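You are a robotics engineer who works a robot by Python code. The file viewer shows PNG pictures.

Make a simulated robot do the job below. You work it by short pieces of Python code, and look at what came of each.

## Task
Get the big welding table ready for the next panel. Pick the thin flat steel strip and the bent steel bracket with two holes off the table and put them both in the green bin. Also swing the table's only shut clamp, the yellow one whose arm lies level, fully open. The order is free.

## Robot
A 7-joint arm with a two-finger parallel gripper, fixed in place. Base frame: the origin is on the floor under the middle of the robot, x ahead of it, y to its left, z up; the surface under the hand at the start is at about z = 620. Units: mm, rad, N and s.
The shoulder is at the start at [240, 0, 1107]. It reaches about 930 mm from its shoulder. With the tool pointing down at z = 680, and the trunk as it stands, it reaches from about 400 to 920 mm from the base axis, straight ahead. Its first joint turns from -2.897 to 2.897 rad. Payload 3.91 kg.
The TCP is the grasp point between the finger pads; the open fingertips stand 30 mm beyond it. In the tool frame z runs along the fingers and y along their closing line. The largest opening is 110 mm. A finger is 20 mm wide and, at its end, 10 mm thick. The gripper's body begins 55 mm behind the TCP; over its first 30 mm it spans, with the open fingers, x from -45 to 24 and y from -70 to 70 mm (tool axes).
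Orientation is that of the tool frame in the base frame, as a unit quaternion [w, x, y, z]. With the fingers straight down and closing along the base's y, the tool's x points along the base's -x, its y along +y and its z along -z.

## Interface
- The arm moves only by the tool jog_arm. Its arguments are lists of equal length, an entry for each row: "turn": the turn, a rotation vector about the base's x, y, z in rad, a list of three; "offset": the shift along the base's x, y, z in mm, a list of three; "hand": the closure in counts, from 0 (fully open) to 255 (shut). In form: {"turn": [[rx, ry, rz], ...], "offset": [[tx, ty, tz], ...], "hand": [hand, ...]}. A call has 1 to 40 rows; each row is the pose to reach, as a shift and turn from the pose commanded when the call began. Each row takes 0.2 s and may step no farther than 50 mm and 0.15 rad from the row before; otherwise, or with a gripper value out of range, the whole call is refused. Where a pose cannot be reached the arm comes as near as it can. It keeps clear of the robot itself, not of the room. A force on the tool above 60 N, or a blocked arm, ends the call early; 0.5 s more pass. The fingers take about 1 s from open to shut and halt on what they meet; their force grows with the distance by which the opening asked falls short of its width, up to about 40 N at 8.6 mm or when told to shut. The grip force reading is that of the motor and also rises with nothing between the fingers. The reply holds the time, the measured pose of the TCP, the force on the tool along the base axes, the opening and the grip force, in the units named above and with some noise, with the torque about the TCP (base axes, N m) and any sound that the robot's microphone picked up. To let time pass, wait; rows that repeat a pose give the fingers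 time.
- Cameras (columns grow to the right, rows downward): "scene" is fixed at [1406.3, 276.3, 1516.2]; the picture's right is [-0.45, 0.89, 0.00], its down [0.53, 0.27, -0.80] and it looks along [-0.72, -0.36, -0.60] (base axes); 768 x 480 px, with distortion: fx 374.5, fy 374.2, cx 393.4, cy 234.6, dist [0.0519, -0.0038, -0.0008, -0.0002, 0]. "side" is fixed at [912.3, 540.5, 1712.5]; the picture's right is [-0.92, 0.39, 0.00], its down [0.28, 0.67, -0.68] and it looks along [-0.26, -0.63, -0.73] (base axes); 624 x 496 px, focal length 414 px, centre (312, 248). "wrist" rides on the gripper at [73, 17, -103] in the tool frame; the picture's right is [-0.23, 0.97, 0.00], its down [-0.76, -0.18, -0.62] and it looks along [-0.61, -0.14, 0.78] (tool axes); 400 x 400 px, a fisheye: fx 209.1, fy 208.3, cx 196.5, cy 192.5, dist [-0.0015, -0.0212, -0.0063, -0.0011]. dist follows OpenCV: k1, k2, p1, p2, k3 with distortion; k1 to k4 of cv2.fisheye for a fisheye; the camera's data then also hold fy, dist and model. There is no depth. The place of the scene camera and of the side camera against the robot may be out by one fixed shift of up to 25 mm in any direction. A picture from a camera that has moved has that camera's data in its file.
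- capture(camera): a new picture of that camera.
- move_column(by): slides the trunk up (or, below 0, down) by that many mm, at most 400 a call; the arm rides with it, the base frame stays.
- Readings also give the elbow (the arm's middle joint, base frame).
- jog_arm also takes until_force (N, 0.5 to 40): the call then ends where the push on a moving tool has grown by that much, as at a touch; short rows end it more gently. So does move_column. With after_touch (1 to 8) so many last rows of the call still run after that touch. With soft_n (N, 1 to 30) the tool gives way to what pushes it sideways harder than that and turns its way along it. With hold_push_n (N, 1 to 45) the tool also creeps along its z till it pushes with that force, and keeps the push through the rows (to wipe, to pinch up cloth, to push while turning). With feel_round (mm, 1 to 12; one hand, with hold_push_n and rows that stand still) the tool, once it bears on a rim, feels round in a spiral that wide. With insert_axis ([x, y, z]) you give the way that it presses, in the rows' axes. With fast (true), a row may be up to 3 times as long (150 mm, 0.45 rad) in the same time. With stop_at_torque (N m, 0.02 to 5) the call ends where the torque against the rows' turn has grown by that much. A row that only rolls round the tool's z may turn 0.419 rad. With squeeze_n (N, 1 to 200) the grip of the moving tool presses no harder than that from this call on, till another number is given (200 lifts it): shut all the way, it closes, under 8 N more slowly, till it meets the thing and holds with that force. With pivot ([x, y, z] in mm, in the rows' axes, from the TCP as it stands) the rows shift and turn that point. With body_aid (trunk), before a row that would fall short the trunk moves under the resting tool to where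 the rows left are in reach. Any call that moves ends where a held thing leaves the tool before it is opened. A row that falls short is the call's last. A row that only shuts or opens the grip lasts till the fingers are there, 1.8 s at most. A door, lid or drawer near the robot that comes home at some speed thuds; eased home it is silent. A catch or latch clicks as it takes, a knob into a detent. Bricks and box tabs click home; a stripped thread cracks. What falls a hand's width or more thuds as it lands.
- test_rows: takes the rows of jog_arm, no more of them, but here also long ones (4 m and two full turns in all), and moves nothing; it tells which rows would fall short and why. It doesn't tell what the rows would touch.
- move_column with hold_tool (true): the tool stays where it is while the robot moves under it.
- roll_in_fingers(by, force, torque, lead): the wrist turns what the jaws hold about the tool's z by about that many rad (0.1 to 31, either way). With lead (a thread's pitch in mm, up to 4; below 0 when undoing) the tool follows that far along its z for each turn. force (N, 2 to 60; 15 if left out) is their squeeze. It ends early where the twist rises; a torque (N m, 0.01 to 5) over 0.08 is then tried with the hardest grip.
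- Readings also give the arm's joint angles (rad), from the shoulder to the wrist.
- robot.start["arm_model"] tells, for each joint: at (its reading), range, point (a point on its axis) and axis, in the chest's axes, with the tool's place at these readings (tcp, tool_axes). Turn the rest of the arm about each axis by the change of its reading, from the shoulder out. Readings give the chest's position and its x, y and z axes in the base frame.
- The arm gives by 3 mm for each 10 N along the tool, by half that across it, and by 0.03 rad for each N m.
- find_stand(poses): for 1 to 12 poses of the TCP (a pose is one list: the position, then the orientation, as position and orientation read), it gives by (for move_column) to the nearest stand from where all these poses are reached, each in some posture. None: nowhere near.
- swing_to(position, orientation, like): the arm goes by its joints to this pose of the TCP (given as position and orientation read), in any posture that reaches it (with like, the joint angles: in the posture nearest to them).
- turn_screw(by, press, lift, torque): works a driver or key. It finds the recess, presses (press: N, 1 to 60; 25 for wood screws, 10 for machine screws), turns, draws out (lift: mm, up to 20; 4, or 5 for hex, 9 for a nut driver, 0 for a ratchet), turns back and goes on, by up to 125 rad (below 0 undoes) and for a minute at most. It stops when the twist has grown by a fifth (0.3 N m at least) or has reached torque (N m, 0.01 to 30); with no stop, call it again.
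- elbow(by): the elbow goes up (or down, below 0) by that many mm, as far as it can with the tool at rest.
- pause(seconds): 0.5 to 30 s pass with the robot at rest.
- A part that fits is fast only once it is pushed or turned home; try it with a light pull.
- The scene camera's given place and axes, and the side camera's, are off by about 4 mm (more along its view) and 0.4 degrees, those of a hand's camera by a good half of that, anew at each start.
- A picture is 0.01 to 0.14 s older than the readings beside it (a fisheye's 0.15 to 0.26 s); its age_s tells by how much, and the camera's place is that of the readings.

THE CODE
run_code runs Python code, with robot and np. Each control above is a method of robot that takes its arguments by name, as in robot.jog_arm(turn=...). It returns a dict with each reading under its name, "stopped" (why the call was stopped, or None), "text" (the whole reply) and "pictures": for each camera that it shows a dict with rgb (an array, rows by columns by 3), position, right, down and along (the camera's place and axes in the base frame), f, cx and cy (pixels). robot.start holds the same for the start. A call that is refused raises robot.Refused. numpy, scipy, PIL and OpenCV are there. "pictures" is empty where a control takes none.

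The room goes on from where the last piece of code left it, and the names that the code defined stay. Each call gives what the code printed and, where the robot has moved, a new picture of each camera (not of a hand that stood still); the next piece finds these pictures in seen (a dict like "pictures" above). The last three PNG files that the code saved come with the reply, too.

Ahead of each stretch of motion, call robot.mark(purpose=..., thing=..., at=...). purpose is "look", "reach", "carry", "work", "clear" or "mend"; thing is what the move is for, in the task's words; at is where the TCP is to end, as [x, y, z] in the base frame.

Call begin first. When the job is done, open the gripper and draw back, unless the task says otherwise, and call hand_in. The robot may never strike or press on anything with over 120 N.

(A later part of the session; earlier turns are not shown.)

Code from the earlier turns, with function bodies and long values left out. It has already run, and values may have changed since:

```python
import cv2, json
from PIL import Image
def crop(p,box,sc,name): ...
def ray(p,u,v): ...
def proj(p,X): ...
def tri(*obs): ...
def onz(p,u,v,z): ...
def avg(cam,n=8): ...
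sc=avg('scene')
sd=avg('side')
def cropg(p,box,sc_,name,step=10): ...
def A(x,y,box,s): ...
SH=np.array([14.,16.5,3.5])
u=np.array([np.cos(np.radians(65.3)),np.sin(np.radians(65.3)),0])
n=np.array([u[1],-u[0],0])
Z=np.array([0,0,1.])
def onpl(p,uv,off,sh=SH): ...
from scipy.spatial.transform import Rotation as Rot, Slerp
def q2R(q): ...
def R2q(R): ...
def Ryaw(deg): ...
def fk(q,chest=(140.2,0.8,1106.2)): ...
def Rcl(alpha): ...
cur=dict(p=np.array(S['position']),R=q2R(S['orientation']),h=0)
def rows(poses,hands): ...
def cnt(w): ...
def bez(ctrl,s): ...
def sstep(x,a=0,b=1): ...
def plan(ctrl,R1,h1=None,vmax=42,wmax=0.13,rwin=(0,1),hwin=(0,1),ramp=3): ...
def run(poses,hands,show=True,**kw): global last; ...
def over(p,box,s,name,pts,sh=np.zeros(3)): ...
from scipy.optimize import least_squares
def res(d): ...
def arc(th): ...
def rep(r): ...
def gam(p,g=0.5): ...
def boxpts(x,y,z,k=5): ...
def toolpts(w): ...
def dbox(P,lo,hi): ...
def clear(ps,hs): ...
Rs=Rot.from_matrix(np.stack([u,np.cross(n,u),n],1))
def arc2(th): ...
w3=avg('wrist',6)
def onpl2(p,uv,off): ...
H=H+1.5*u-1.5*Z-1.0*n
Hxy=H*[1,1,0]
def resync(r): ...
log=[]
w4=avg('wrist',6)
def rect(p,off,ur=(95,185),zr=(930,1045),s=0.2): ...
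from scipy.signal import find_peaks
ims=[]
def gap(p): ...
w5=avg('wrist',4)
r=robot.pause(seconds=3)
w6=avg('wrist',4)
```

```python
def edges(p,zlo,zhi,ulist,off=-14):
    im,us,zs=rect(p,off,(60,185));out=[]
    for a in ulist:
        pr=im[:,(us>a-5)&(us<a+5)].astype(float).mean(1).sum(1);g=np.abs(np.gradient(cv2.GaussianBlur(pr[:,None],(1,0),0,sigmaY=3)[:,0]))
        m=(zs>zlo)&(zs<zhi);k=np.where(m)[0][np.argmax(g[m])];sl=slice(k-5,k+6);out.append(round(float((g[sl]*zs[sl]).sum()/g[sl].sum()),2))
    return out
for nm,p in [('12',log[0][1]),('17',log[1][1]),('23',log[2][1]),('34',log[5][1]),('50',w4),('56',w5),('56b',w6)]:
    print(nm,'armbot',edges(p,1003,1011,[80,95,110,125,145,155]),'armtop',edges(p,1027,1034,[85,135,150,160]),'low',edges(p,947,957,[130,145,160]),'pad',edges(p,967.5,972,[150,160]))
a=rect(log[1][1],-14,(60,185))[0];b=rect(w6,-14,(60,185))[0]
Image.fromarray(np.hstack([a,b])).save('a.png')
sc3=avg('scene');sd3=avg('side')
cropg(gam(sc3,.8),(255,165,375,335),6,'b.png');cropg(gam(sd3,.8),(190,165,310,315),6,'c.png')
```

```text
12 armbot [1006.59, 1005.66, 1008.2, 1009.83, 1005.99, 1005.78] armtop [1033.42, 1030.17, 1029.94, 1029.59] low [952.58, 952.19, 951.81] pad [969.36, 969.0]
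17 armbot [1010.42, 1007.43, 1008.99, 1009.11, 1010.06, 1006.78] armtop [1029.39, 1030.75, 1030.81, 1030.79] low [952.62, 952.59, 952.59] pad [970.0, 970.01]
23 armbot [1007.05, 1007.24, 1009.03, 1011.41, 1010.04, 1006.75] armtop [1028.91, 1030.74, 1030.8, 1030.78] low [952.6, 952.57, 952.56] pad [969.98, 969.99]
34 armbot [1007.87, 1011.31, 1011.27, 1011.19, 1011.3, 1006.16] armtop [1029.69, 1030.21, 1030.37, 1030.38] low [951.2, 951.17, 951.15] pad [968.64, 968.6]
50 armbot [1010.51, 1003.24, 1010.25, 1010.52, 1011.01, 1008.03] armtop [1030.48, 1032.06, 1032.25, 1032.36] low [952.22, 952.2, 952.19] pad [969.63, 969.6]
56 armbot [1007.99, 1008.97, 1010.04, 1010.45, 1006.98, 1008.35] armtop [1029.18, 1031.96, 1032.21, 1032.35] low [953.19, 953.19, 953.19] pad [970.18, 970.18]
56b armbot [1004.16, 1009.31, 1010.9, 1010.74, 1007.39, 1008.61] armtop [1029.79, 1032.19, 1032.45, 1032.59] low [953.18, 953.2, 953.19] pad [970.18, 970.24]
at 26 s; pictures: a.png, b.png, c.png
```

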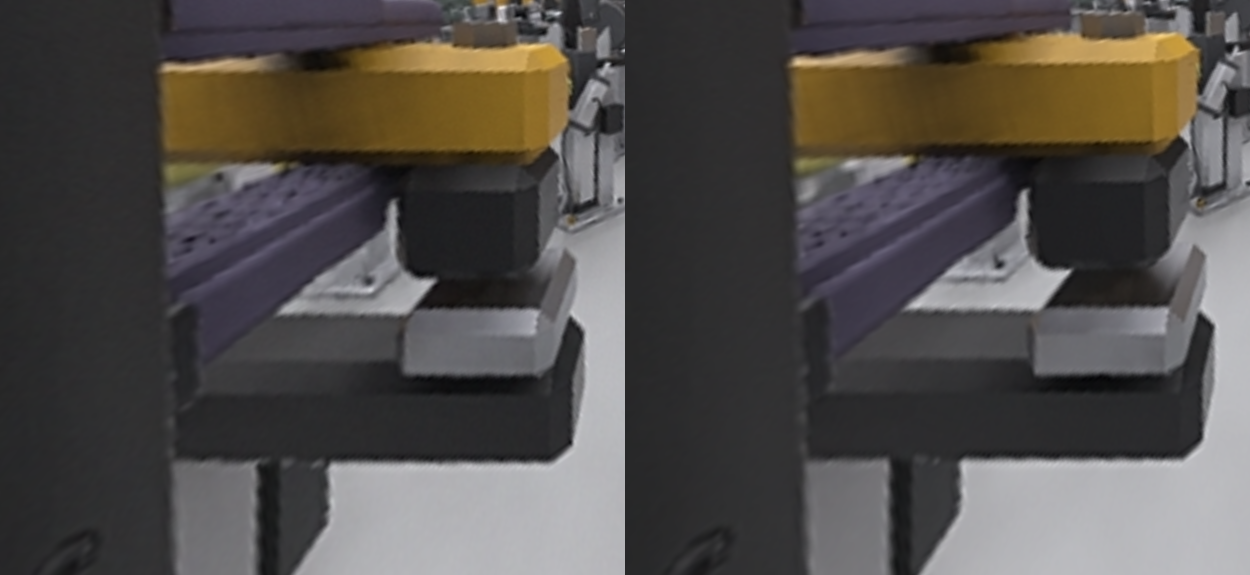

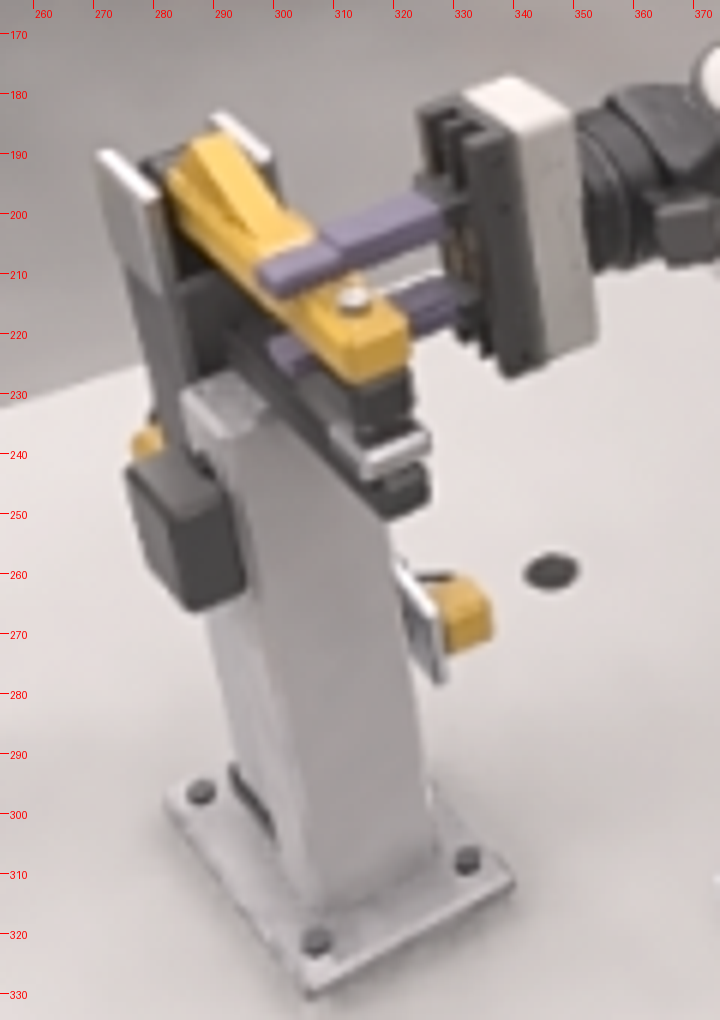

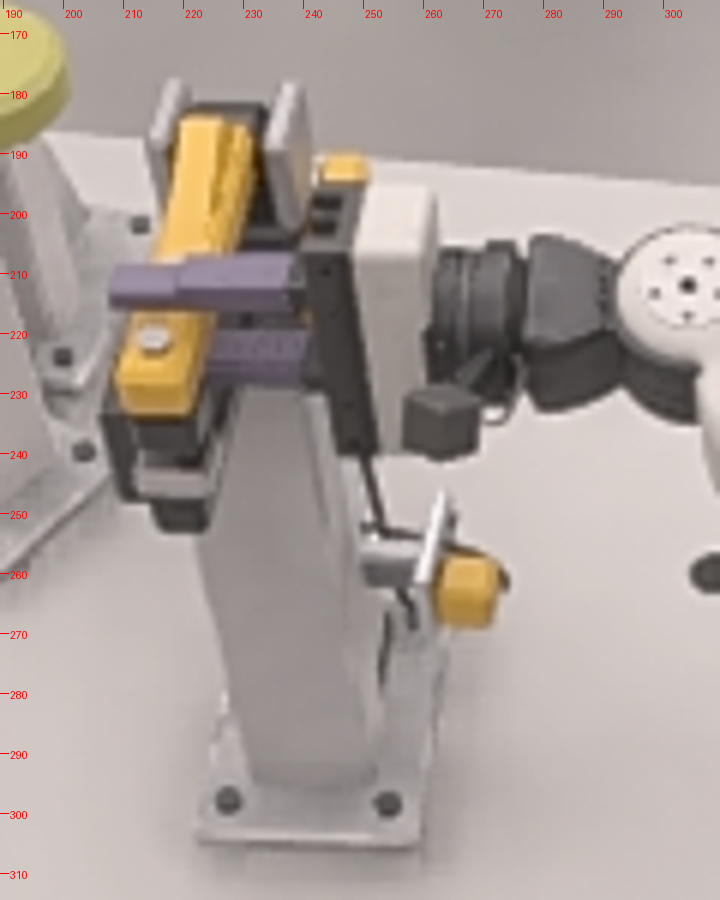

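```python
def tauH(r):
    F=np.array(r['wrist_force']);return -(np.cross((np.array(r['position'])-H)/1000,F)+np.array(r['torque']))@n
def beta(r): return np.degrees((q2R(r['orientation'])*Rs.inv()).as_rotvec()@n)
def show(r):
    F=np.array(r['wrist_force']);d=np.array(r['position'])-H
    print(r['t'],'pos u,n,z',np.round([d@u,d@n,d[2]],1),'F',np.round([F@u,F@n,F[2]],1),'Tn',round(np.array(r['torque'])@n,2),'tau',round(tauH(r),2),'beta',round(beta(r),1),'w',r['gripper_width'],r['stopped'],[l for l in r['text'].split('\n') if 'sound' in l or 'heard' in l])
b=4.5
for i in range(6):
    F=np.array(r['wrist_force']);b+=1.5
    p=cur['p']+Z*np.clip((F[2]+54.5)/2.6*0.6,-1,0.8)+u*np.clip((F@u)*0.08,-.7,.7)
    r=run([(p,arc2(b)[1])],[255],show=False);show(r)
    if r['stopped'] or np.linalg.norm(r['wrist_force'])<42 or tauH(r)>9.5: break
```

```text
26.2 pos u,n,z [122.6  -5.1  10.7] F [  1.5  -5.6 -55.5] Tn -0.95 tau 7.77 beta 3.8 w 25.2 None []
26.8 pos u,n,z [122.3  -5.1  10.9] F [ -1.   -5.5 -52.6] Tn -0.99 tau 7.41 beta 5.5 w 25.7 None []
27.3 pos u,n,z [122.   -5.1  10.9] F [  0.4  -6.  -55.8] Tn -1.05 tau 7.86 beta 6.6 w 25.8 None []
27.8 pos u,n,z [122.   -6.4  11.2] F [  0.5  -2.9 -51.6] Tn -1.1 tau 7.41 beta 8.0 w 26.5 None []
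28.4 pos u,n,z [119.9  -6.9  19.3] F [ -2.9  -0.8 -33.5] Tn -0.74 tau 4.7 beta 10.1 w 26.0 None []
at 29 s; pictures: scene, wrist, side
```

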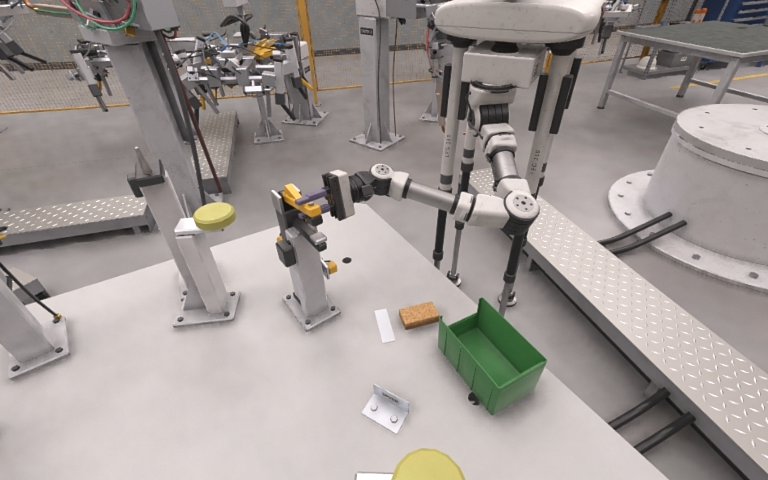

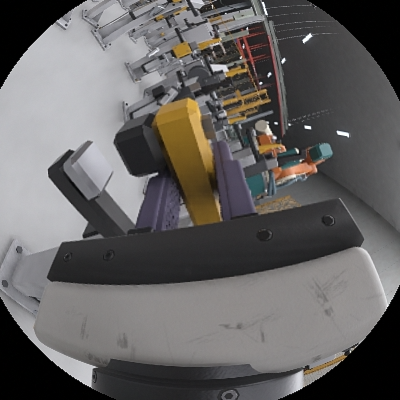

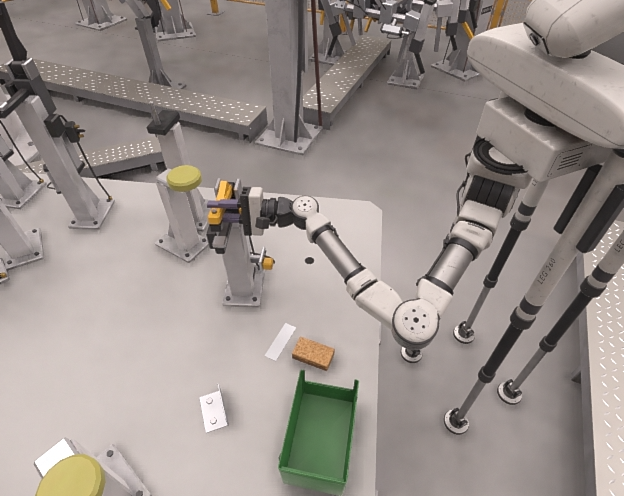

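```python
d=cur['p']-H;th0=np.degrees(np.arctan2(d[2],d@u)-np.arctan2(11.5,123));print(th0,np.hypot(d[2],d@u),b)
ths=[13,15,18,22,26,30,34,38,42,46,49,50]
r=run([arc2(t) for t in ths],[255]*len(ths));rep(r);show(r)
```

```text
9.955757242965074 127.20962921223531 12.0
t: 31.3
position: [798.6, -293.7, 1115.2]
orientation: [0.377, 0.701, 0.09, 0.599]
wrist_force: [3.6, 6.9, -7.7]
torque: [0.32, 0.0, -0.01]
gripper_width: 23.9
grip_force: 39.4
joint angles: [-0.527, 1.613, 1.573, 2.073, -0.023, -1.112, 0.857]
elbow: [568.1, 149.5, 1122.3]
joints allow a turn about the tool's z of: [2.793, -6.283]
trunk travel left (down, up): [-622.0, 60.0]
chest position: [141.2, -0.3, 1106.9]
chest axes: [[1.0, 0.0, -0.001], [0.0, 1.0, -0.0003], [0.001, 0.0003, 1.0]] 
stopped: None aim [ 798.4 -297.2 1113.6] rot err [ 0.007 -0.005 -0.003]
angle 49.2 r 126.7 F rad,tan,n [ -1.8 -10.8   0.4] Tn 0.29
31.3 pos u,n,z [ 73.5  -7.3 103.2] F [ 7.8  0.4 -7.7] Tn 0.29 tau 1.08 beta 50.5 w 23.9 None []
at 31 s; pictures: scene, wrist, side
```

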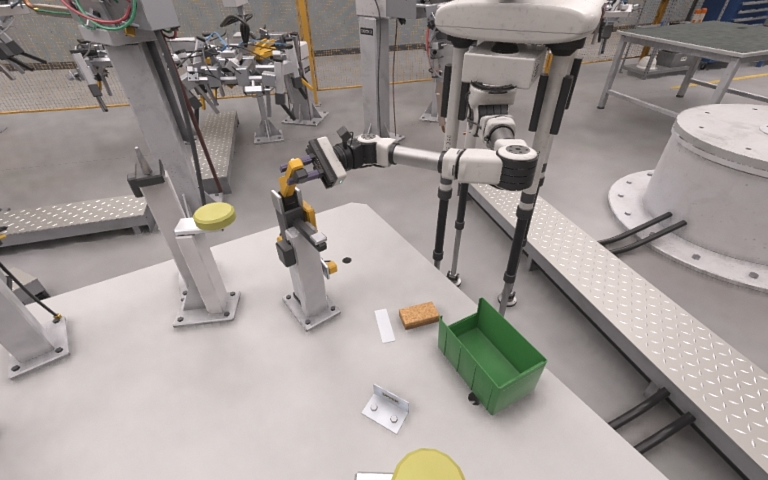

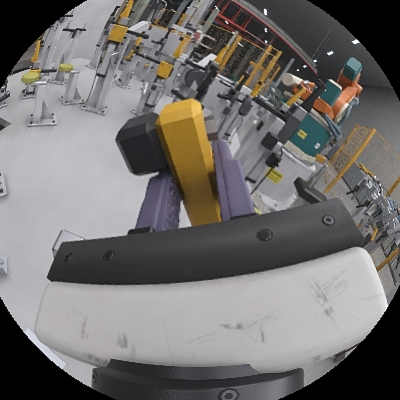

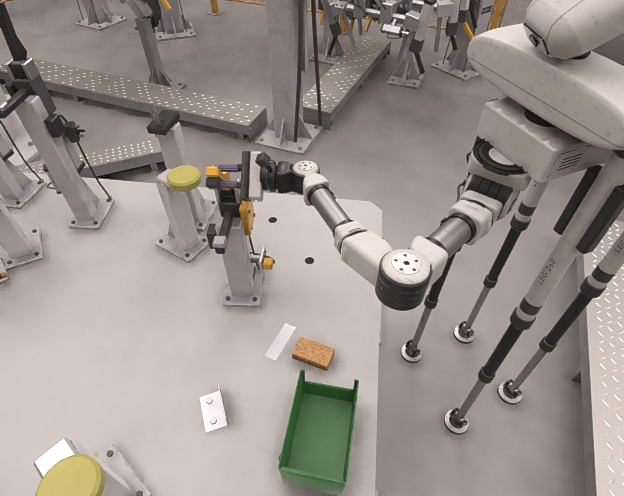

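```python
ths=[52,56,61,66,71,75,78,80]
r=run([arc2(t) for t in ths],[255]*len(ths),show=False);rep(r);show(r)
if not r['stopped'] and np.linalg.norm(r['wrist_force'])<25:
    ths=list(np.arange(82,139,2.))
    r=run([arc2(t) for t in ths],[255]*len(ths),until_force=18);rep(r);show(r)
```

```text
angle 78.8 r 128.0 F rad,tan,n [-2.4 -8.8 -2.4] Tn 0.47
33.3 pos u,n,z [ 13.1  -7.2 127.3] F [ 8.5 -2.4 -3.3] Tn 0.47 tau 0.66 beta 81.0 w 23.9 None []
t: 36.5
position: [756.9, -386.0, 1136.7]
orientation: [0.09, 0.673, -0.212, 0.702]
wrist_force: [0.9, 9.4, -6.5]
torque: [-0.5, 0.13, -0.11]
gripper_width: 23.9
grip_force: 40.3
joint angles: [-0.253, 1.888, 1.698, 2.004, -0.164, -1.274, 1.494]
elbow: [579.4, 52.7, 1213.3]
joints allow a turn about the tool's z of: [1.745, -6.283]
trunk travel left (down, up): [-622.0, 61.0]
chest position: [141.1, -0.7, 1106.6]
chest axes: [[1.0, 0.0, -0.0006], [0.0, 1.0, -0.0005], [0.0006, 0.0005, 1.0]]
stopped in row 13: the force on the tool changed by as much as was asked; the commanded pose now lies on the row's line, as far along as the tool got 
stopped: stopped in row 13: the force on the tool changed by as much as was asked; the commanded pose now lies on the row's line, as far along as the tool got aim [ 727.6 -451.1 1085.8] rot err [-0.601  0.274 -0.003]
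angle 97.2 r 127.8 F rad,tan,n [-8.3 -7.3 -3.1] Tn -0.51
36.5 pos u,n,z [-27.8  -6.6 124.7] F [ 8.9 -3.1 -6.5] Tn -0.51 tau 1.44 beta 100.2 w 23.9 stopped in row 13: the force on the tool changed by as much as was asked; the commanded pose now lies on the row's line, as far along as the tool got []
at 36 s; pictures: scene, wrist, side
```

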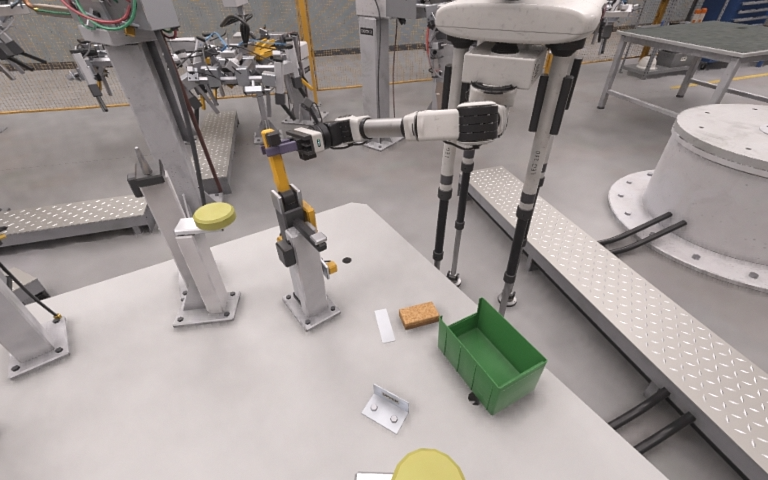

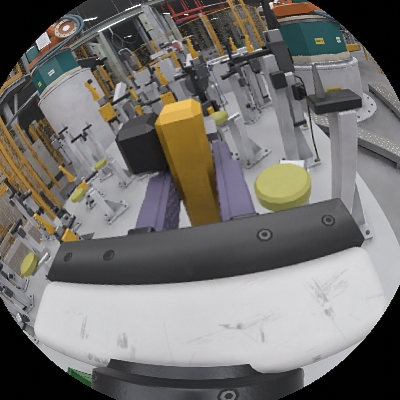

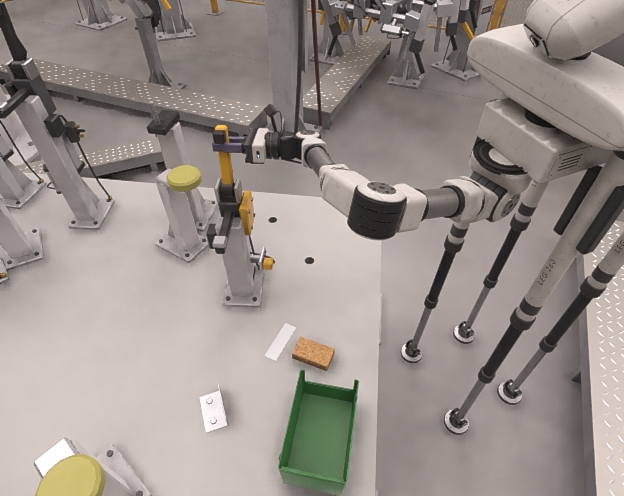

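```python
w7=avg('wrist',6)
im,us,zs=rect(w7,-14,(-80,50),(1080,1200))
xs=[]
for z in range(1140,1172,4):
    pr=im[(zs>z-1)&(zs<z+1)].astype(float).mean(0);ye=pr[:,0]-pr[:,2];g=np.abs(np.gradient(cv2.GaussianBlur(pr.sum(1)[None],(0,1),2)[0]));pk,_=find_peaks(g,height=4);xs.append((z,[round(us[k],1) for k in pk if -50<us[k]<0]))
print(xs)
Image.fromarray(im).save('a.png')
cropg(w3,(95,15,245,95),8,'b.png');Image.open('b.png').rotate(90,expand=True).save('b.png')
cropg(w7,(40,30,300,230),4.5,'c.png',20)
```

```text
[(1140, [np.float64(-48.2), np.float64(-47.0), np.float64(-43.4), np.float64(-38.8), np.float64(-22.2), np.float64(-17.6), np.float64(-13.0), np.float64(-8.8), np.float64(-7.4)]), (1144, [np.float64(-48.8), np.float64(-44.6), np.float64(-39.4), np.float64(-23.0), np.float64(-18.4), np.float64(-16.0), np.float64(-11.8), np.float64(-10.4)]), (1148, [np.float64(-49.6), np.float64(-48.2), np.float64(-45.6), np.float64(-44.2), np.float64(-23.6), np.float64(-20.8), np.float64(-19.0), np.float64(-14.8), np.float64(-13.4), np.float64(-2.6)]), (1152, [np.float64(-49.0), np.float64(-46.6), np.float64(-45.2), np.float64(-24.2), np.float64(-21.2), np.float64(-19.0), np.float64(-16.2), np.float64(-13.6), np.float64(-6.8)]), (1156, [np.float64(-49.8), np.float64(-47.6), np.float64(-25.0), np.float64(-22.0), np.float64(-20.2), np.float64(-14.8), np.float64(-12.8), np.float64(-11.0), np.float64(-9.2), np.float64(-6.6), np.float64(-2.4)]), (1160, [np.float64(-48.8), np.float64(-47.8), np.float64(-46.8), np.float64(-25.8), np.float64(-22.6), np.float64(-1.0)]), (1164, [np.float64(-48.6), np.float64(-47.4), np.float64(-26.2), np.float64(-23.4), np.float64(-1.8)]), (1168, [np.float64(-48.0), np.float64(-27.0), np.float64(-24.0), np.float64(-2.6), np.float64(-0.6)])]
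at 36 s; pictures: a.png, b.png, c.png
```

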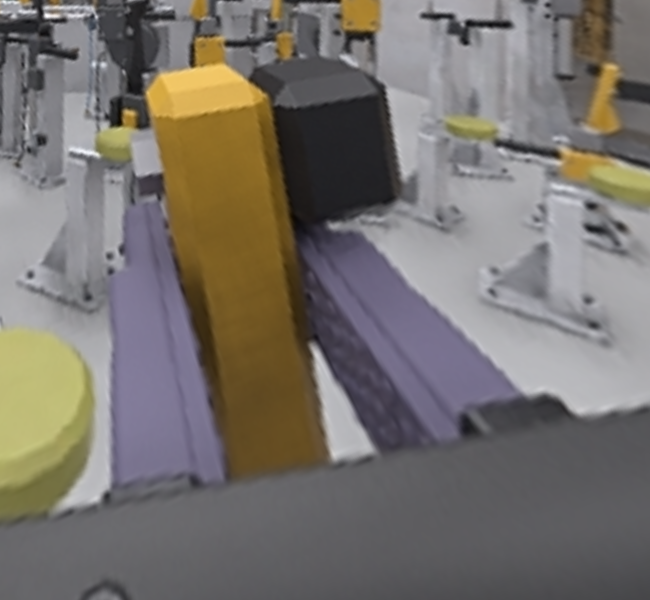

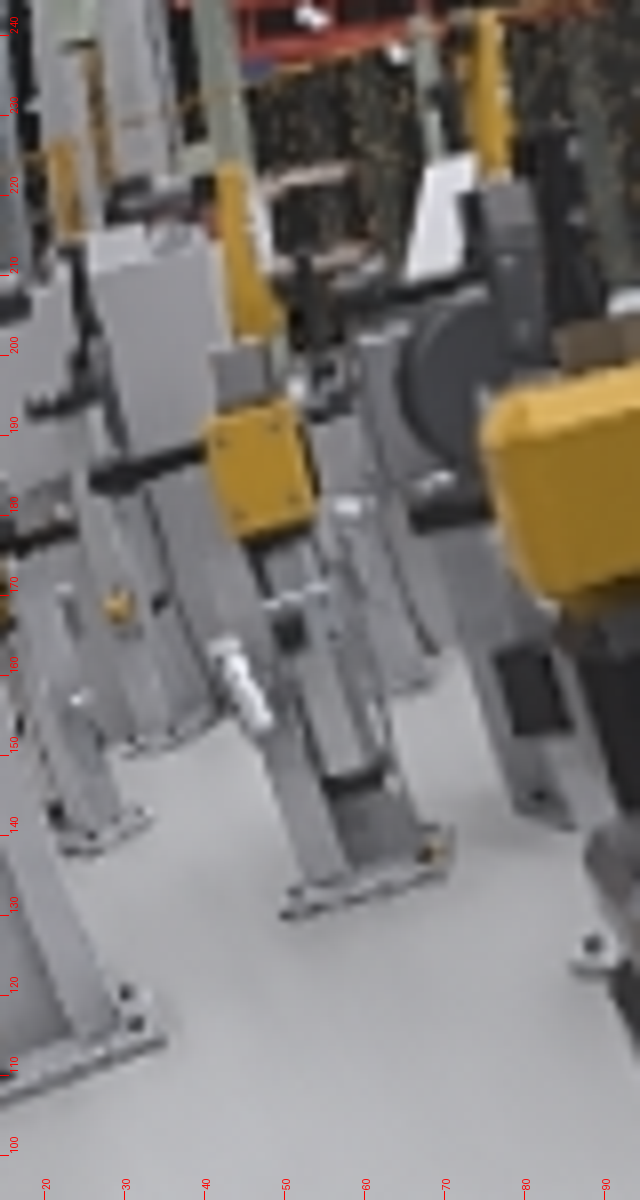

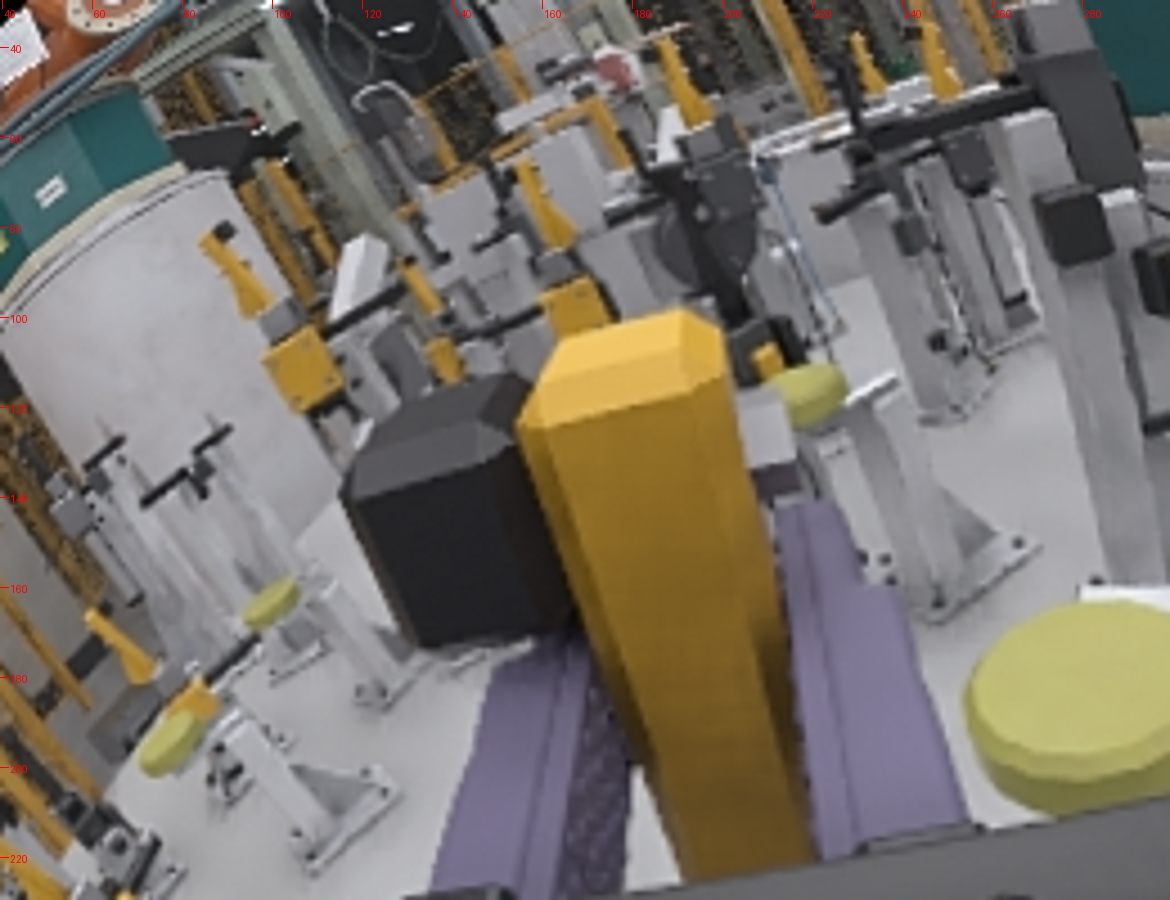

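```python
resync(r)
print('sensor',tri((sc,331,266),(sd,268,262))[0]-SH)
STR=np.array([739.5,-103.5,650.]);BINC=np.array([742,200,660.]);BRK=np.array([945,25,665.])
for o in (0,180):
    print(o,np.degrees((Ryaw(40.5+o)*cur['R'].inv()).magnitude()))
    print(robot.find_stand(poses=[STR.tolist()+R2q(Ryaw(40.5+o)),BINC.tolist()+R2q(Ryaw(56.4+o)),BRK.tolist()+R2q(Ryaw(87+o))])['text'])
def ik_track(poses,q,chest):
    q=np.array(q,float);out=[]
    for p,R in poses:
        q0=q.copy()
        def f(x):
            P,M,_=fk(x,chest);return np.r_[(P-p)/10,(Rot.from_matrix(M)*R.inv()).as_rotvec()*30,(x-q0)*np.array([1,1,1,1,.5,.5,.3])*.5]
        q=least_squares(f,q).x;out.append(q)
    return out
sav=dict(cur)
for o in (0,180):
    cur['h']=cnt(54)
    ps,hs=plan([cur['p']-130*n,cur['p']-130*n+150*u-30*Z,[STR[0],STR[1],1020],[STR[0],STR[1],880]],Ryaw(40.5+o),cnt(58),rwin=(.12,.85))
    print(o,len(ps),robot.test_rows(**rows(ps,hs))['text'])
    qs=ik_track(ps,r['joint angles'],r['chest position']);print(qs[len(qs)//2].round(2),qs[-1].round(2))
cur.update(sav)
```

```text
sensor [ 698.5 -308.8  742.4]
0 128.29832331894806
by: None
180 112.36804228464912
by: None
0 23 would fall short: row 11, 12, 13, 14, 15, 16, 17, 18, 19, 20, 21, 22, 23 (row 11: joint 2, 7 at its end (1 is at the shoulder); short by 12.0 mm and 0.087 rad; another posture of the arm reaches the last pose; with body_aid the robot looks for a place from which the rows are in reach)
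[-0.95  2.03  1.51  2.15 -1.77 -0.6   3.6 ] [-0.64  1.83  1.85  1.77 -1.78 -1.25  4.51]
180 21 every row is in reach
[-0.62  1.9   1.41  2.19 -1.17 -1.53  1.3 ] [-0.68  1.62  1.67  1.77 -1.6  -1.47  1.34]
at 36 s; pictures: scene, wrist, side
```

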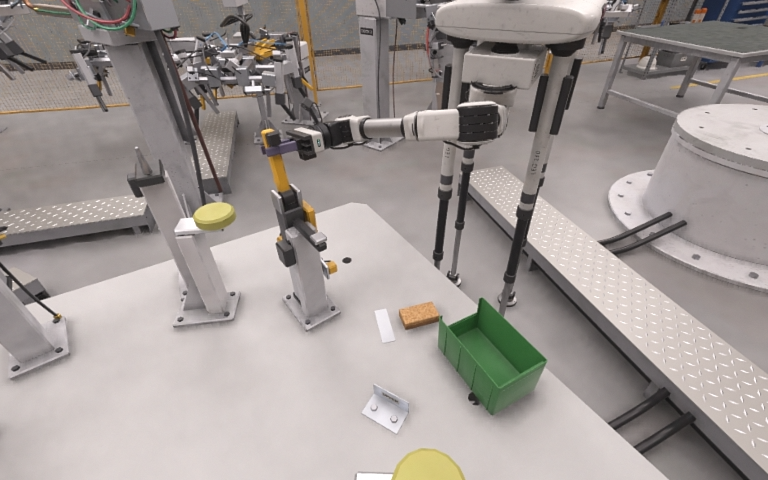

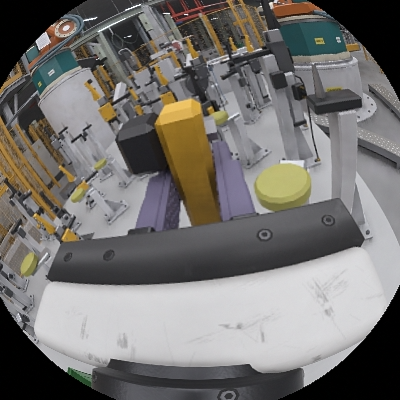

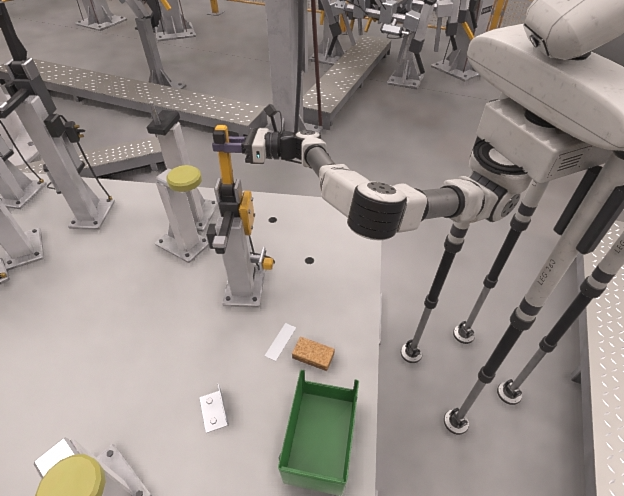

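```python
def Rbr(t,yaw=87): 
    a=np.array([np.cos(np.radians(yaw)),np.sin(np.radians(yaw)),0]);return Rot.from_rotvec(-a*np.radians(t))*Ryaw(yaw+180)
print(Rbr(10).apply([0,0,1]))
for t in (0,3,5,8,10,12,15,20):
    print(t,robot.find_stand(poses=[STR.tolist()+R2q(Ryaw(220.5)),BINC.tolist()+R2q(Ryaw(236.4)),BRK.tolist()+R2q(Rbr(t))])['text'],robot.find_stand(poses=[BRK.tolist()+R2q(Rbr(t))])['text'])
print(robot.find_stand(poses=[STR.tolist()+R2q(Ryaw(220.5)),BINC.tolist()+R2q(Ryaw(236.4))])['text'])
```

```text
[ 0.1734102  -0.00908804 -0.98480775]
0 by: None by: None
3 by: None by: None
5 by: None by: None
8 by: -200.0 by: -200.0
10 by: -200.0 by: -200.0
12 by: -200.0 by: -200.0
15 by: -200.0 by: -200.0
20 by: -200.0 by: -200.0
by: -100.0
at 36 s; pictures: scene, wrist, side
```

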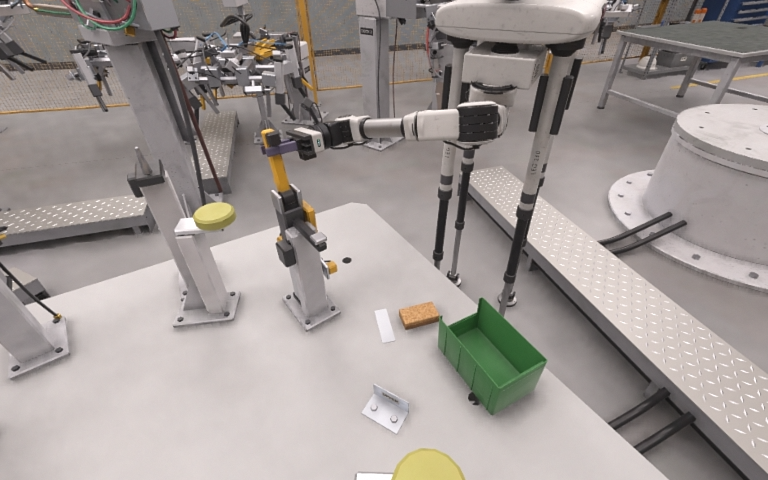

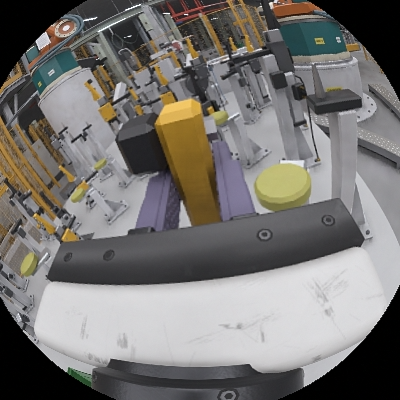

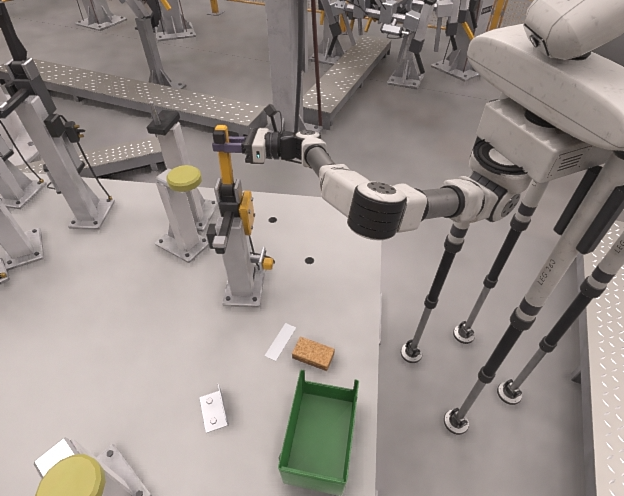

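```python
BX={'arm':((-60,-15,1011),(10,15,1185)),'cheek':((-28,-32,800),(28,32,1040)),'low':((0,-16,940),(175,16,982)),'plate':((-45,-62,880),(50,-30,1000)),'post':((-30,-40,620),(75,40,945)),'sens':((-30,-115,700),(50,-30,790))}
sav=dict(cur);cur['h']=cnt(48)
pr_=cur['p']-60*n
rel=[(cur['p'],cur['R'])]+[(cur['p']-a*n,cur['R']) for a in (10,30,60)]
cur['p']=pr_
ps,hs=plan([pr_-70*n,pr_-50*n+150*u-30*Z,[STR[0],STR[1],1020],[STR[0],STR[1],920]],Ryaw(220.5),cnt(58),rwin=(0,.85),ramp=1)
cur.update(sav)
PS=rel+ps;HS=[cnt(48)]*4+hs
clear(PS,HS);print(robot.test_rows(**rows(PS,HS))['text'])
```

```text
[ 757. -388. 1138.] {'f': ('arm', 0), 'b': ('arm', 46), 'c': ('arm', 76)}
[ 748. -383. 1138.] {'f': ('arm', 0), 'b': ('arm', 56), 'c': ('arm', 86)}
[ 730. -375. 1138.] {'f': ('arm', 0), 'b': ('arm', 76), 'c': ('arm', 106)}
[ 703. -363. 1138.] {'f': ('arm', 21), 'b': ('cheek', 102), 'c': ('arm', 136)}
[ 692. -355. 1137.] {'f': ('arm', 32), 'b': ('arm', 116), 'c': ('arm', 145)}
[ 682. -337. 1134.] {'f': ('arm', 46), 'b': ('arm', 126), 'c': ('arm', 152)}
[ 680. -318. 1129.] {'f': ('arm', 53), 'b': ('arm', 127), 'c': ('arm', 153)}
[ 682. -299. 1123.] {'f': ('arm', 58), 'b': ('arm', 125), 'c': ('arm', 148)}
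[ 686. -280. 1116.] {'f': ('arm', 61), 'b': ('arm', 121), 'c': ('arm', 140)}
[ 690. -262. 1108.] {'f': ('arm', 67), 'b': ('arm', 115), 'c': ('arm', 131)}
[ 696. -244. 1100.] {'f': ('cheek', 72), 'b': ('arm', 108), 'c': ('arm', 126)}
[ 701. -227. 1090.] {'f': ('cheek', 76), 'b': ('arm', 102), 'c': ('arm', 126)}
[ 706. -210. 1080.] {'f': ('plate', 73), 'b': ('arm', 102), 'c': ('arm', 132)}
[ 712. -194. 1069.] {'f': ('plate', 76), 'b': ('arm', 106), 'c': ('arm', 143)}
[ 717. -179. 1057.] {'f': ('plate', 83), 'b': ('cheek', 115), 'c': ('arm', 155)}
[ 722. -164. 1044.] {'f': ('low', 84), 'b': ('plate', 108), 'c': ('arm', 170)}
[ 726. -150. 1030.] {'f': ('low', 78), 'b': ('plate', 101), 'c': ('low', 170)}
[ 730. -138. 1014.] {'f': ('low', 77), 'b': ('plate', 97), 'c': ('low', 152)}
[ 734. -127.  998.] {'f': ('low', 79), 'b': ('low', 94), 'c': ('low', 137)}
[ 736. -117.  980.] {'f': ('low', 81), 'b': ('low', 77), 'c': ('low', 125)}
[ 739. -106.  946.] {'f': ('low', 87), 'b': ('low', 64), 'c': ('low', 114)}
[ 740. -104.  920.] {'f': ('low', 89), 'b': ('low', 63), 'c': ('low', 108)}
every row is in reach
at 36 s; pictures: scene, wrist, side
```

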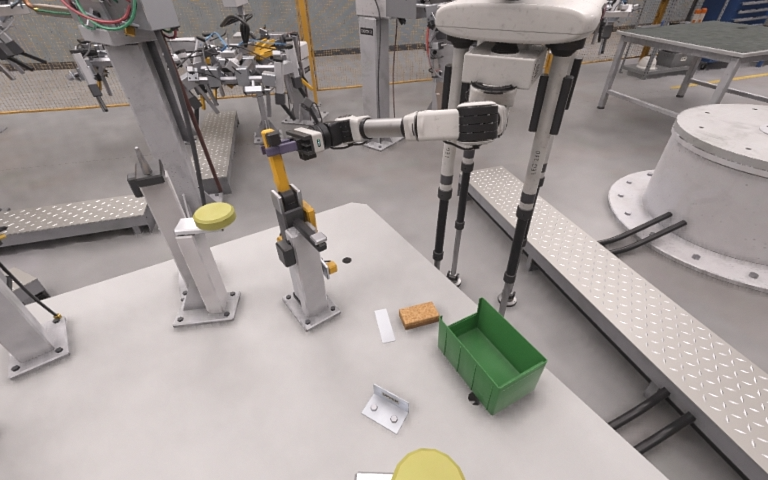

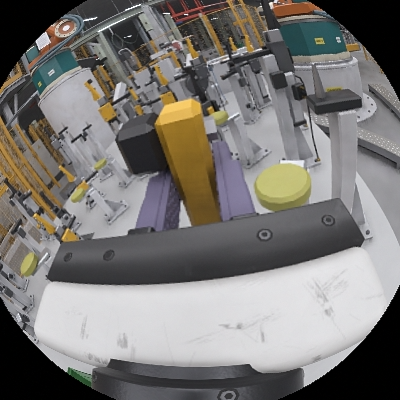

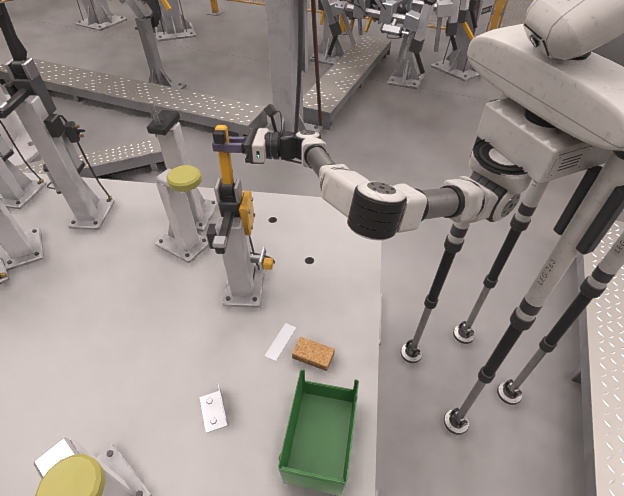

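```python
sc_held=avg('scene',4)
robot.mark(purpose='clear',thing='the yellow clamp arm',at=pr_.round(1).tolist())
r=run(PS[:4],HS[:4],show=False);print(r['stopped'],r['gripper_width'],r['position'],r['wrist_force'])
if not r['stopped']:
    w8=robot.capture(camera='wrist')['pictures']['wrist']
    robot.mark(purpose='reach',thing='the thin flat steel strip',at=STR.tolist())
    r=run(PS[4:],HS[4:])
```

```text
None 47.8 [701.4, -364.4, 1135.5] [0.4, 0.2, -0.4]
t: 43.3
position: [738.7, -103.8, 918.6]
orientation: [0.003, 0.939, 0.343, 0.002]
wrist_force: [0.2, 0.5, -1.0]
torque: [0.0, 0.0, 0.03]
gripper_width: 56.7
grip_force: 0.0
joint angles: [-0.686, 1.541, 1.496, 1.78, -1.553, -1.644, 1.346]
elbow: [537.3, 199.0, 1092.7]
joints allow a turn about the tool's z of: [1.571, -4.363]
trunk travel left (down, up): [-622.0, 61.0]
chest position: [139.4, -0.2, 1103.0]
chest axes: [[1.0, 0.0, 0.0], [0.0, 1.0, 0.0], [0.0, 0.0, 1.0]] 
stopped: None aim [ 739.5 -103.5  920. ] rot err [-0.004 -0.006 -0.006]
at 43 s; pictures: scene, wrist, side
```

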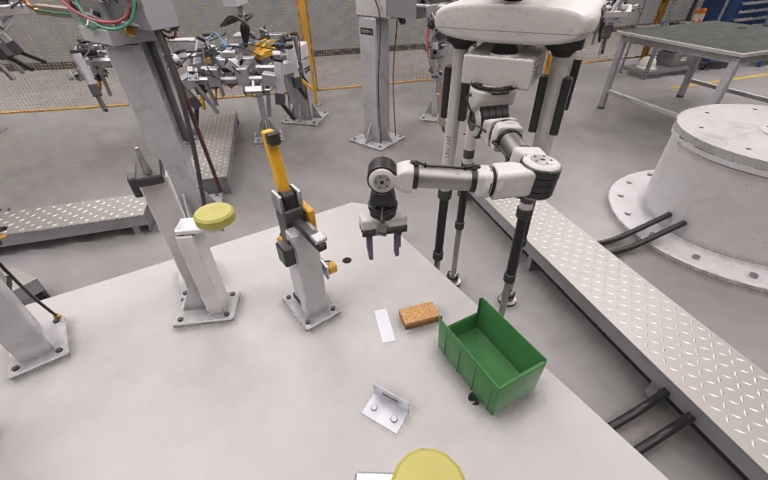

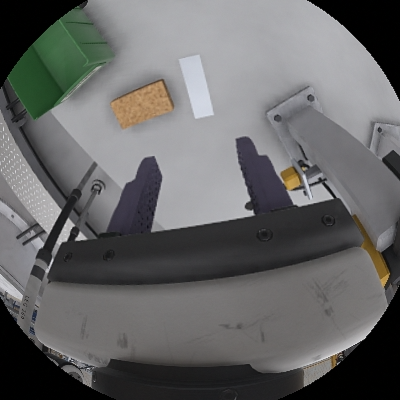

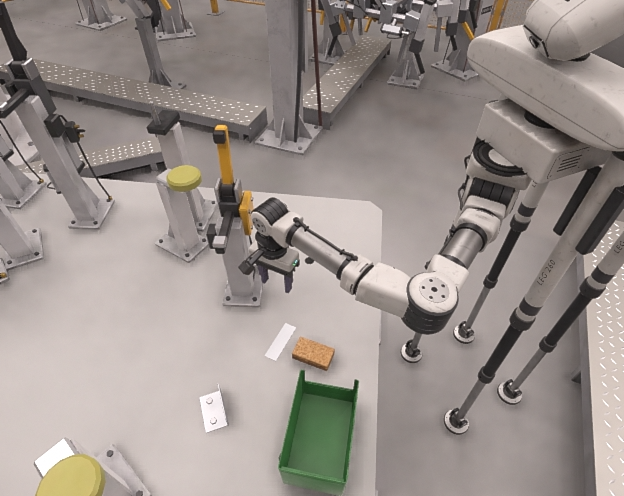

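```python
w9=avg('wrist',6);sc4=avg('scene',4);sd4=avg('side',4)
g=lambda p:cv2.cvtColor(p['rgb'][124:142,255:285],cv2.COLOR_RGB2GRAY).astype(np.float32)
print('tip shift px',cv2.phaseCorrelate(g(sc_held),g(sc4)))
r=robot.move_column(by=-200);print(r['text'])
cur['p']=cur['p']-200*Z
w10=avg('wrist',6)
cropg(w9,(0,0,240,150),5,'a.png');cropg(w10,(110,30,280,200),6,'b.png')
```

```text
tip shift px ((-0.06431264894691324, 0.056535982659527306), 0.9626731687121921)
t: 46.5
position: [738.9, -104.0, 719.2]
orientation: [0.004, 0.939, 0.343, 0.003]
wrist_force: [-0.1, -0.1, -0.4]
torque: [-0.01, 0.0, 0.02]
gripper_width: 56.7
grip_force: 0.0
joint angles: [-0.684, 1.529, 1.496, 1.78, -1.541, -1.646, 1.346]
elbow: [540.4, 199.9, 897.2]
trunk travel left (down, up): [-422.0, 261.0]
chest position: [140.8, -0.1, 908.2]
chest axes: [[1.0, 0.0, -0.0002], [0.0, 1.0, 0.0], [0.0002, 0.0, 1.0]]
at 46 s; pictures: scene, wrist, side, a.png, b.png
```

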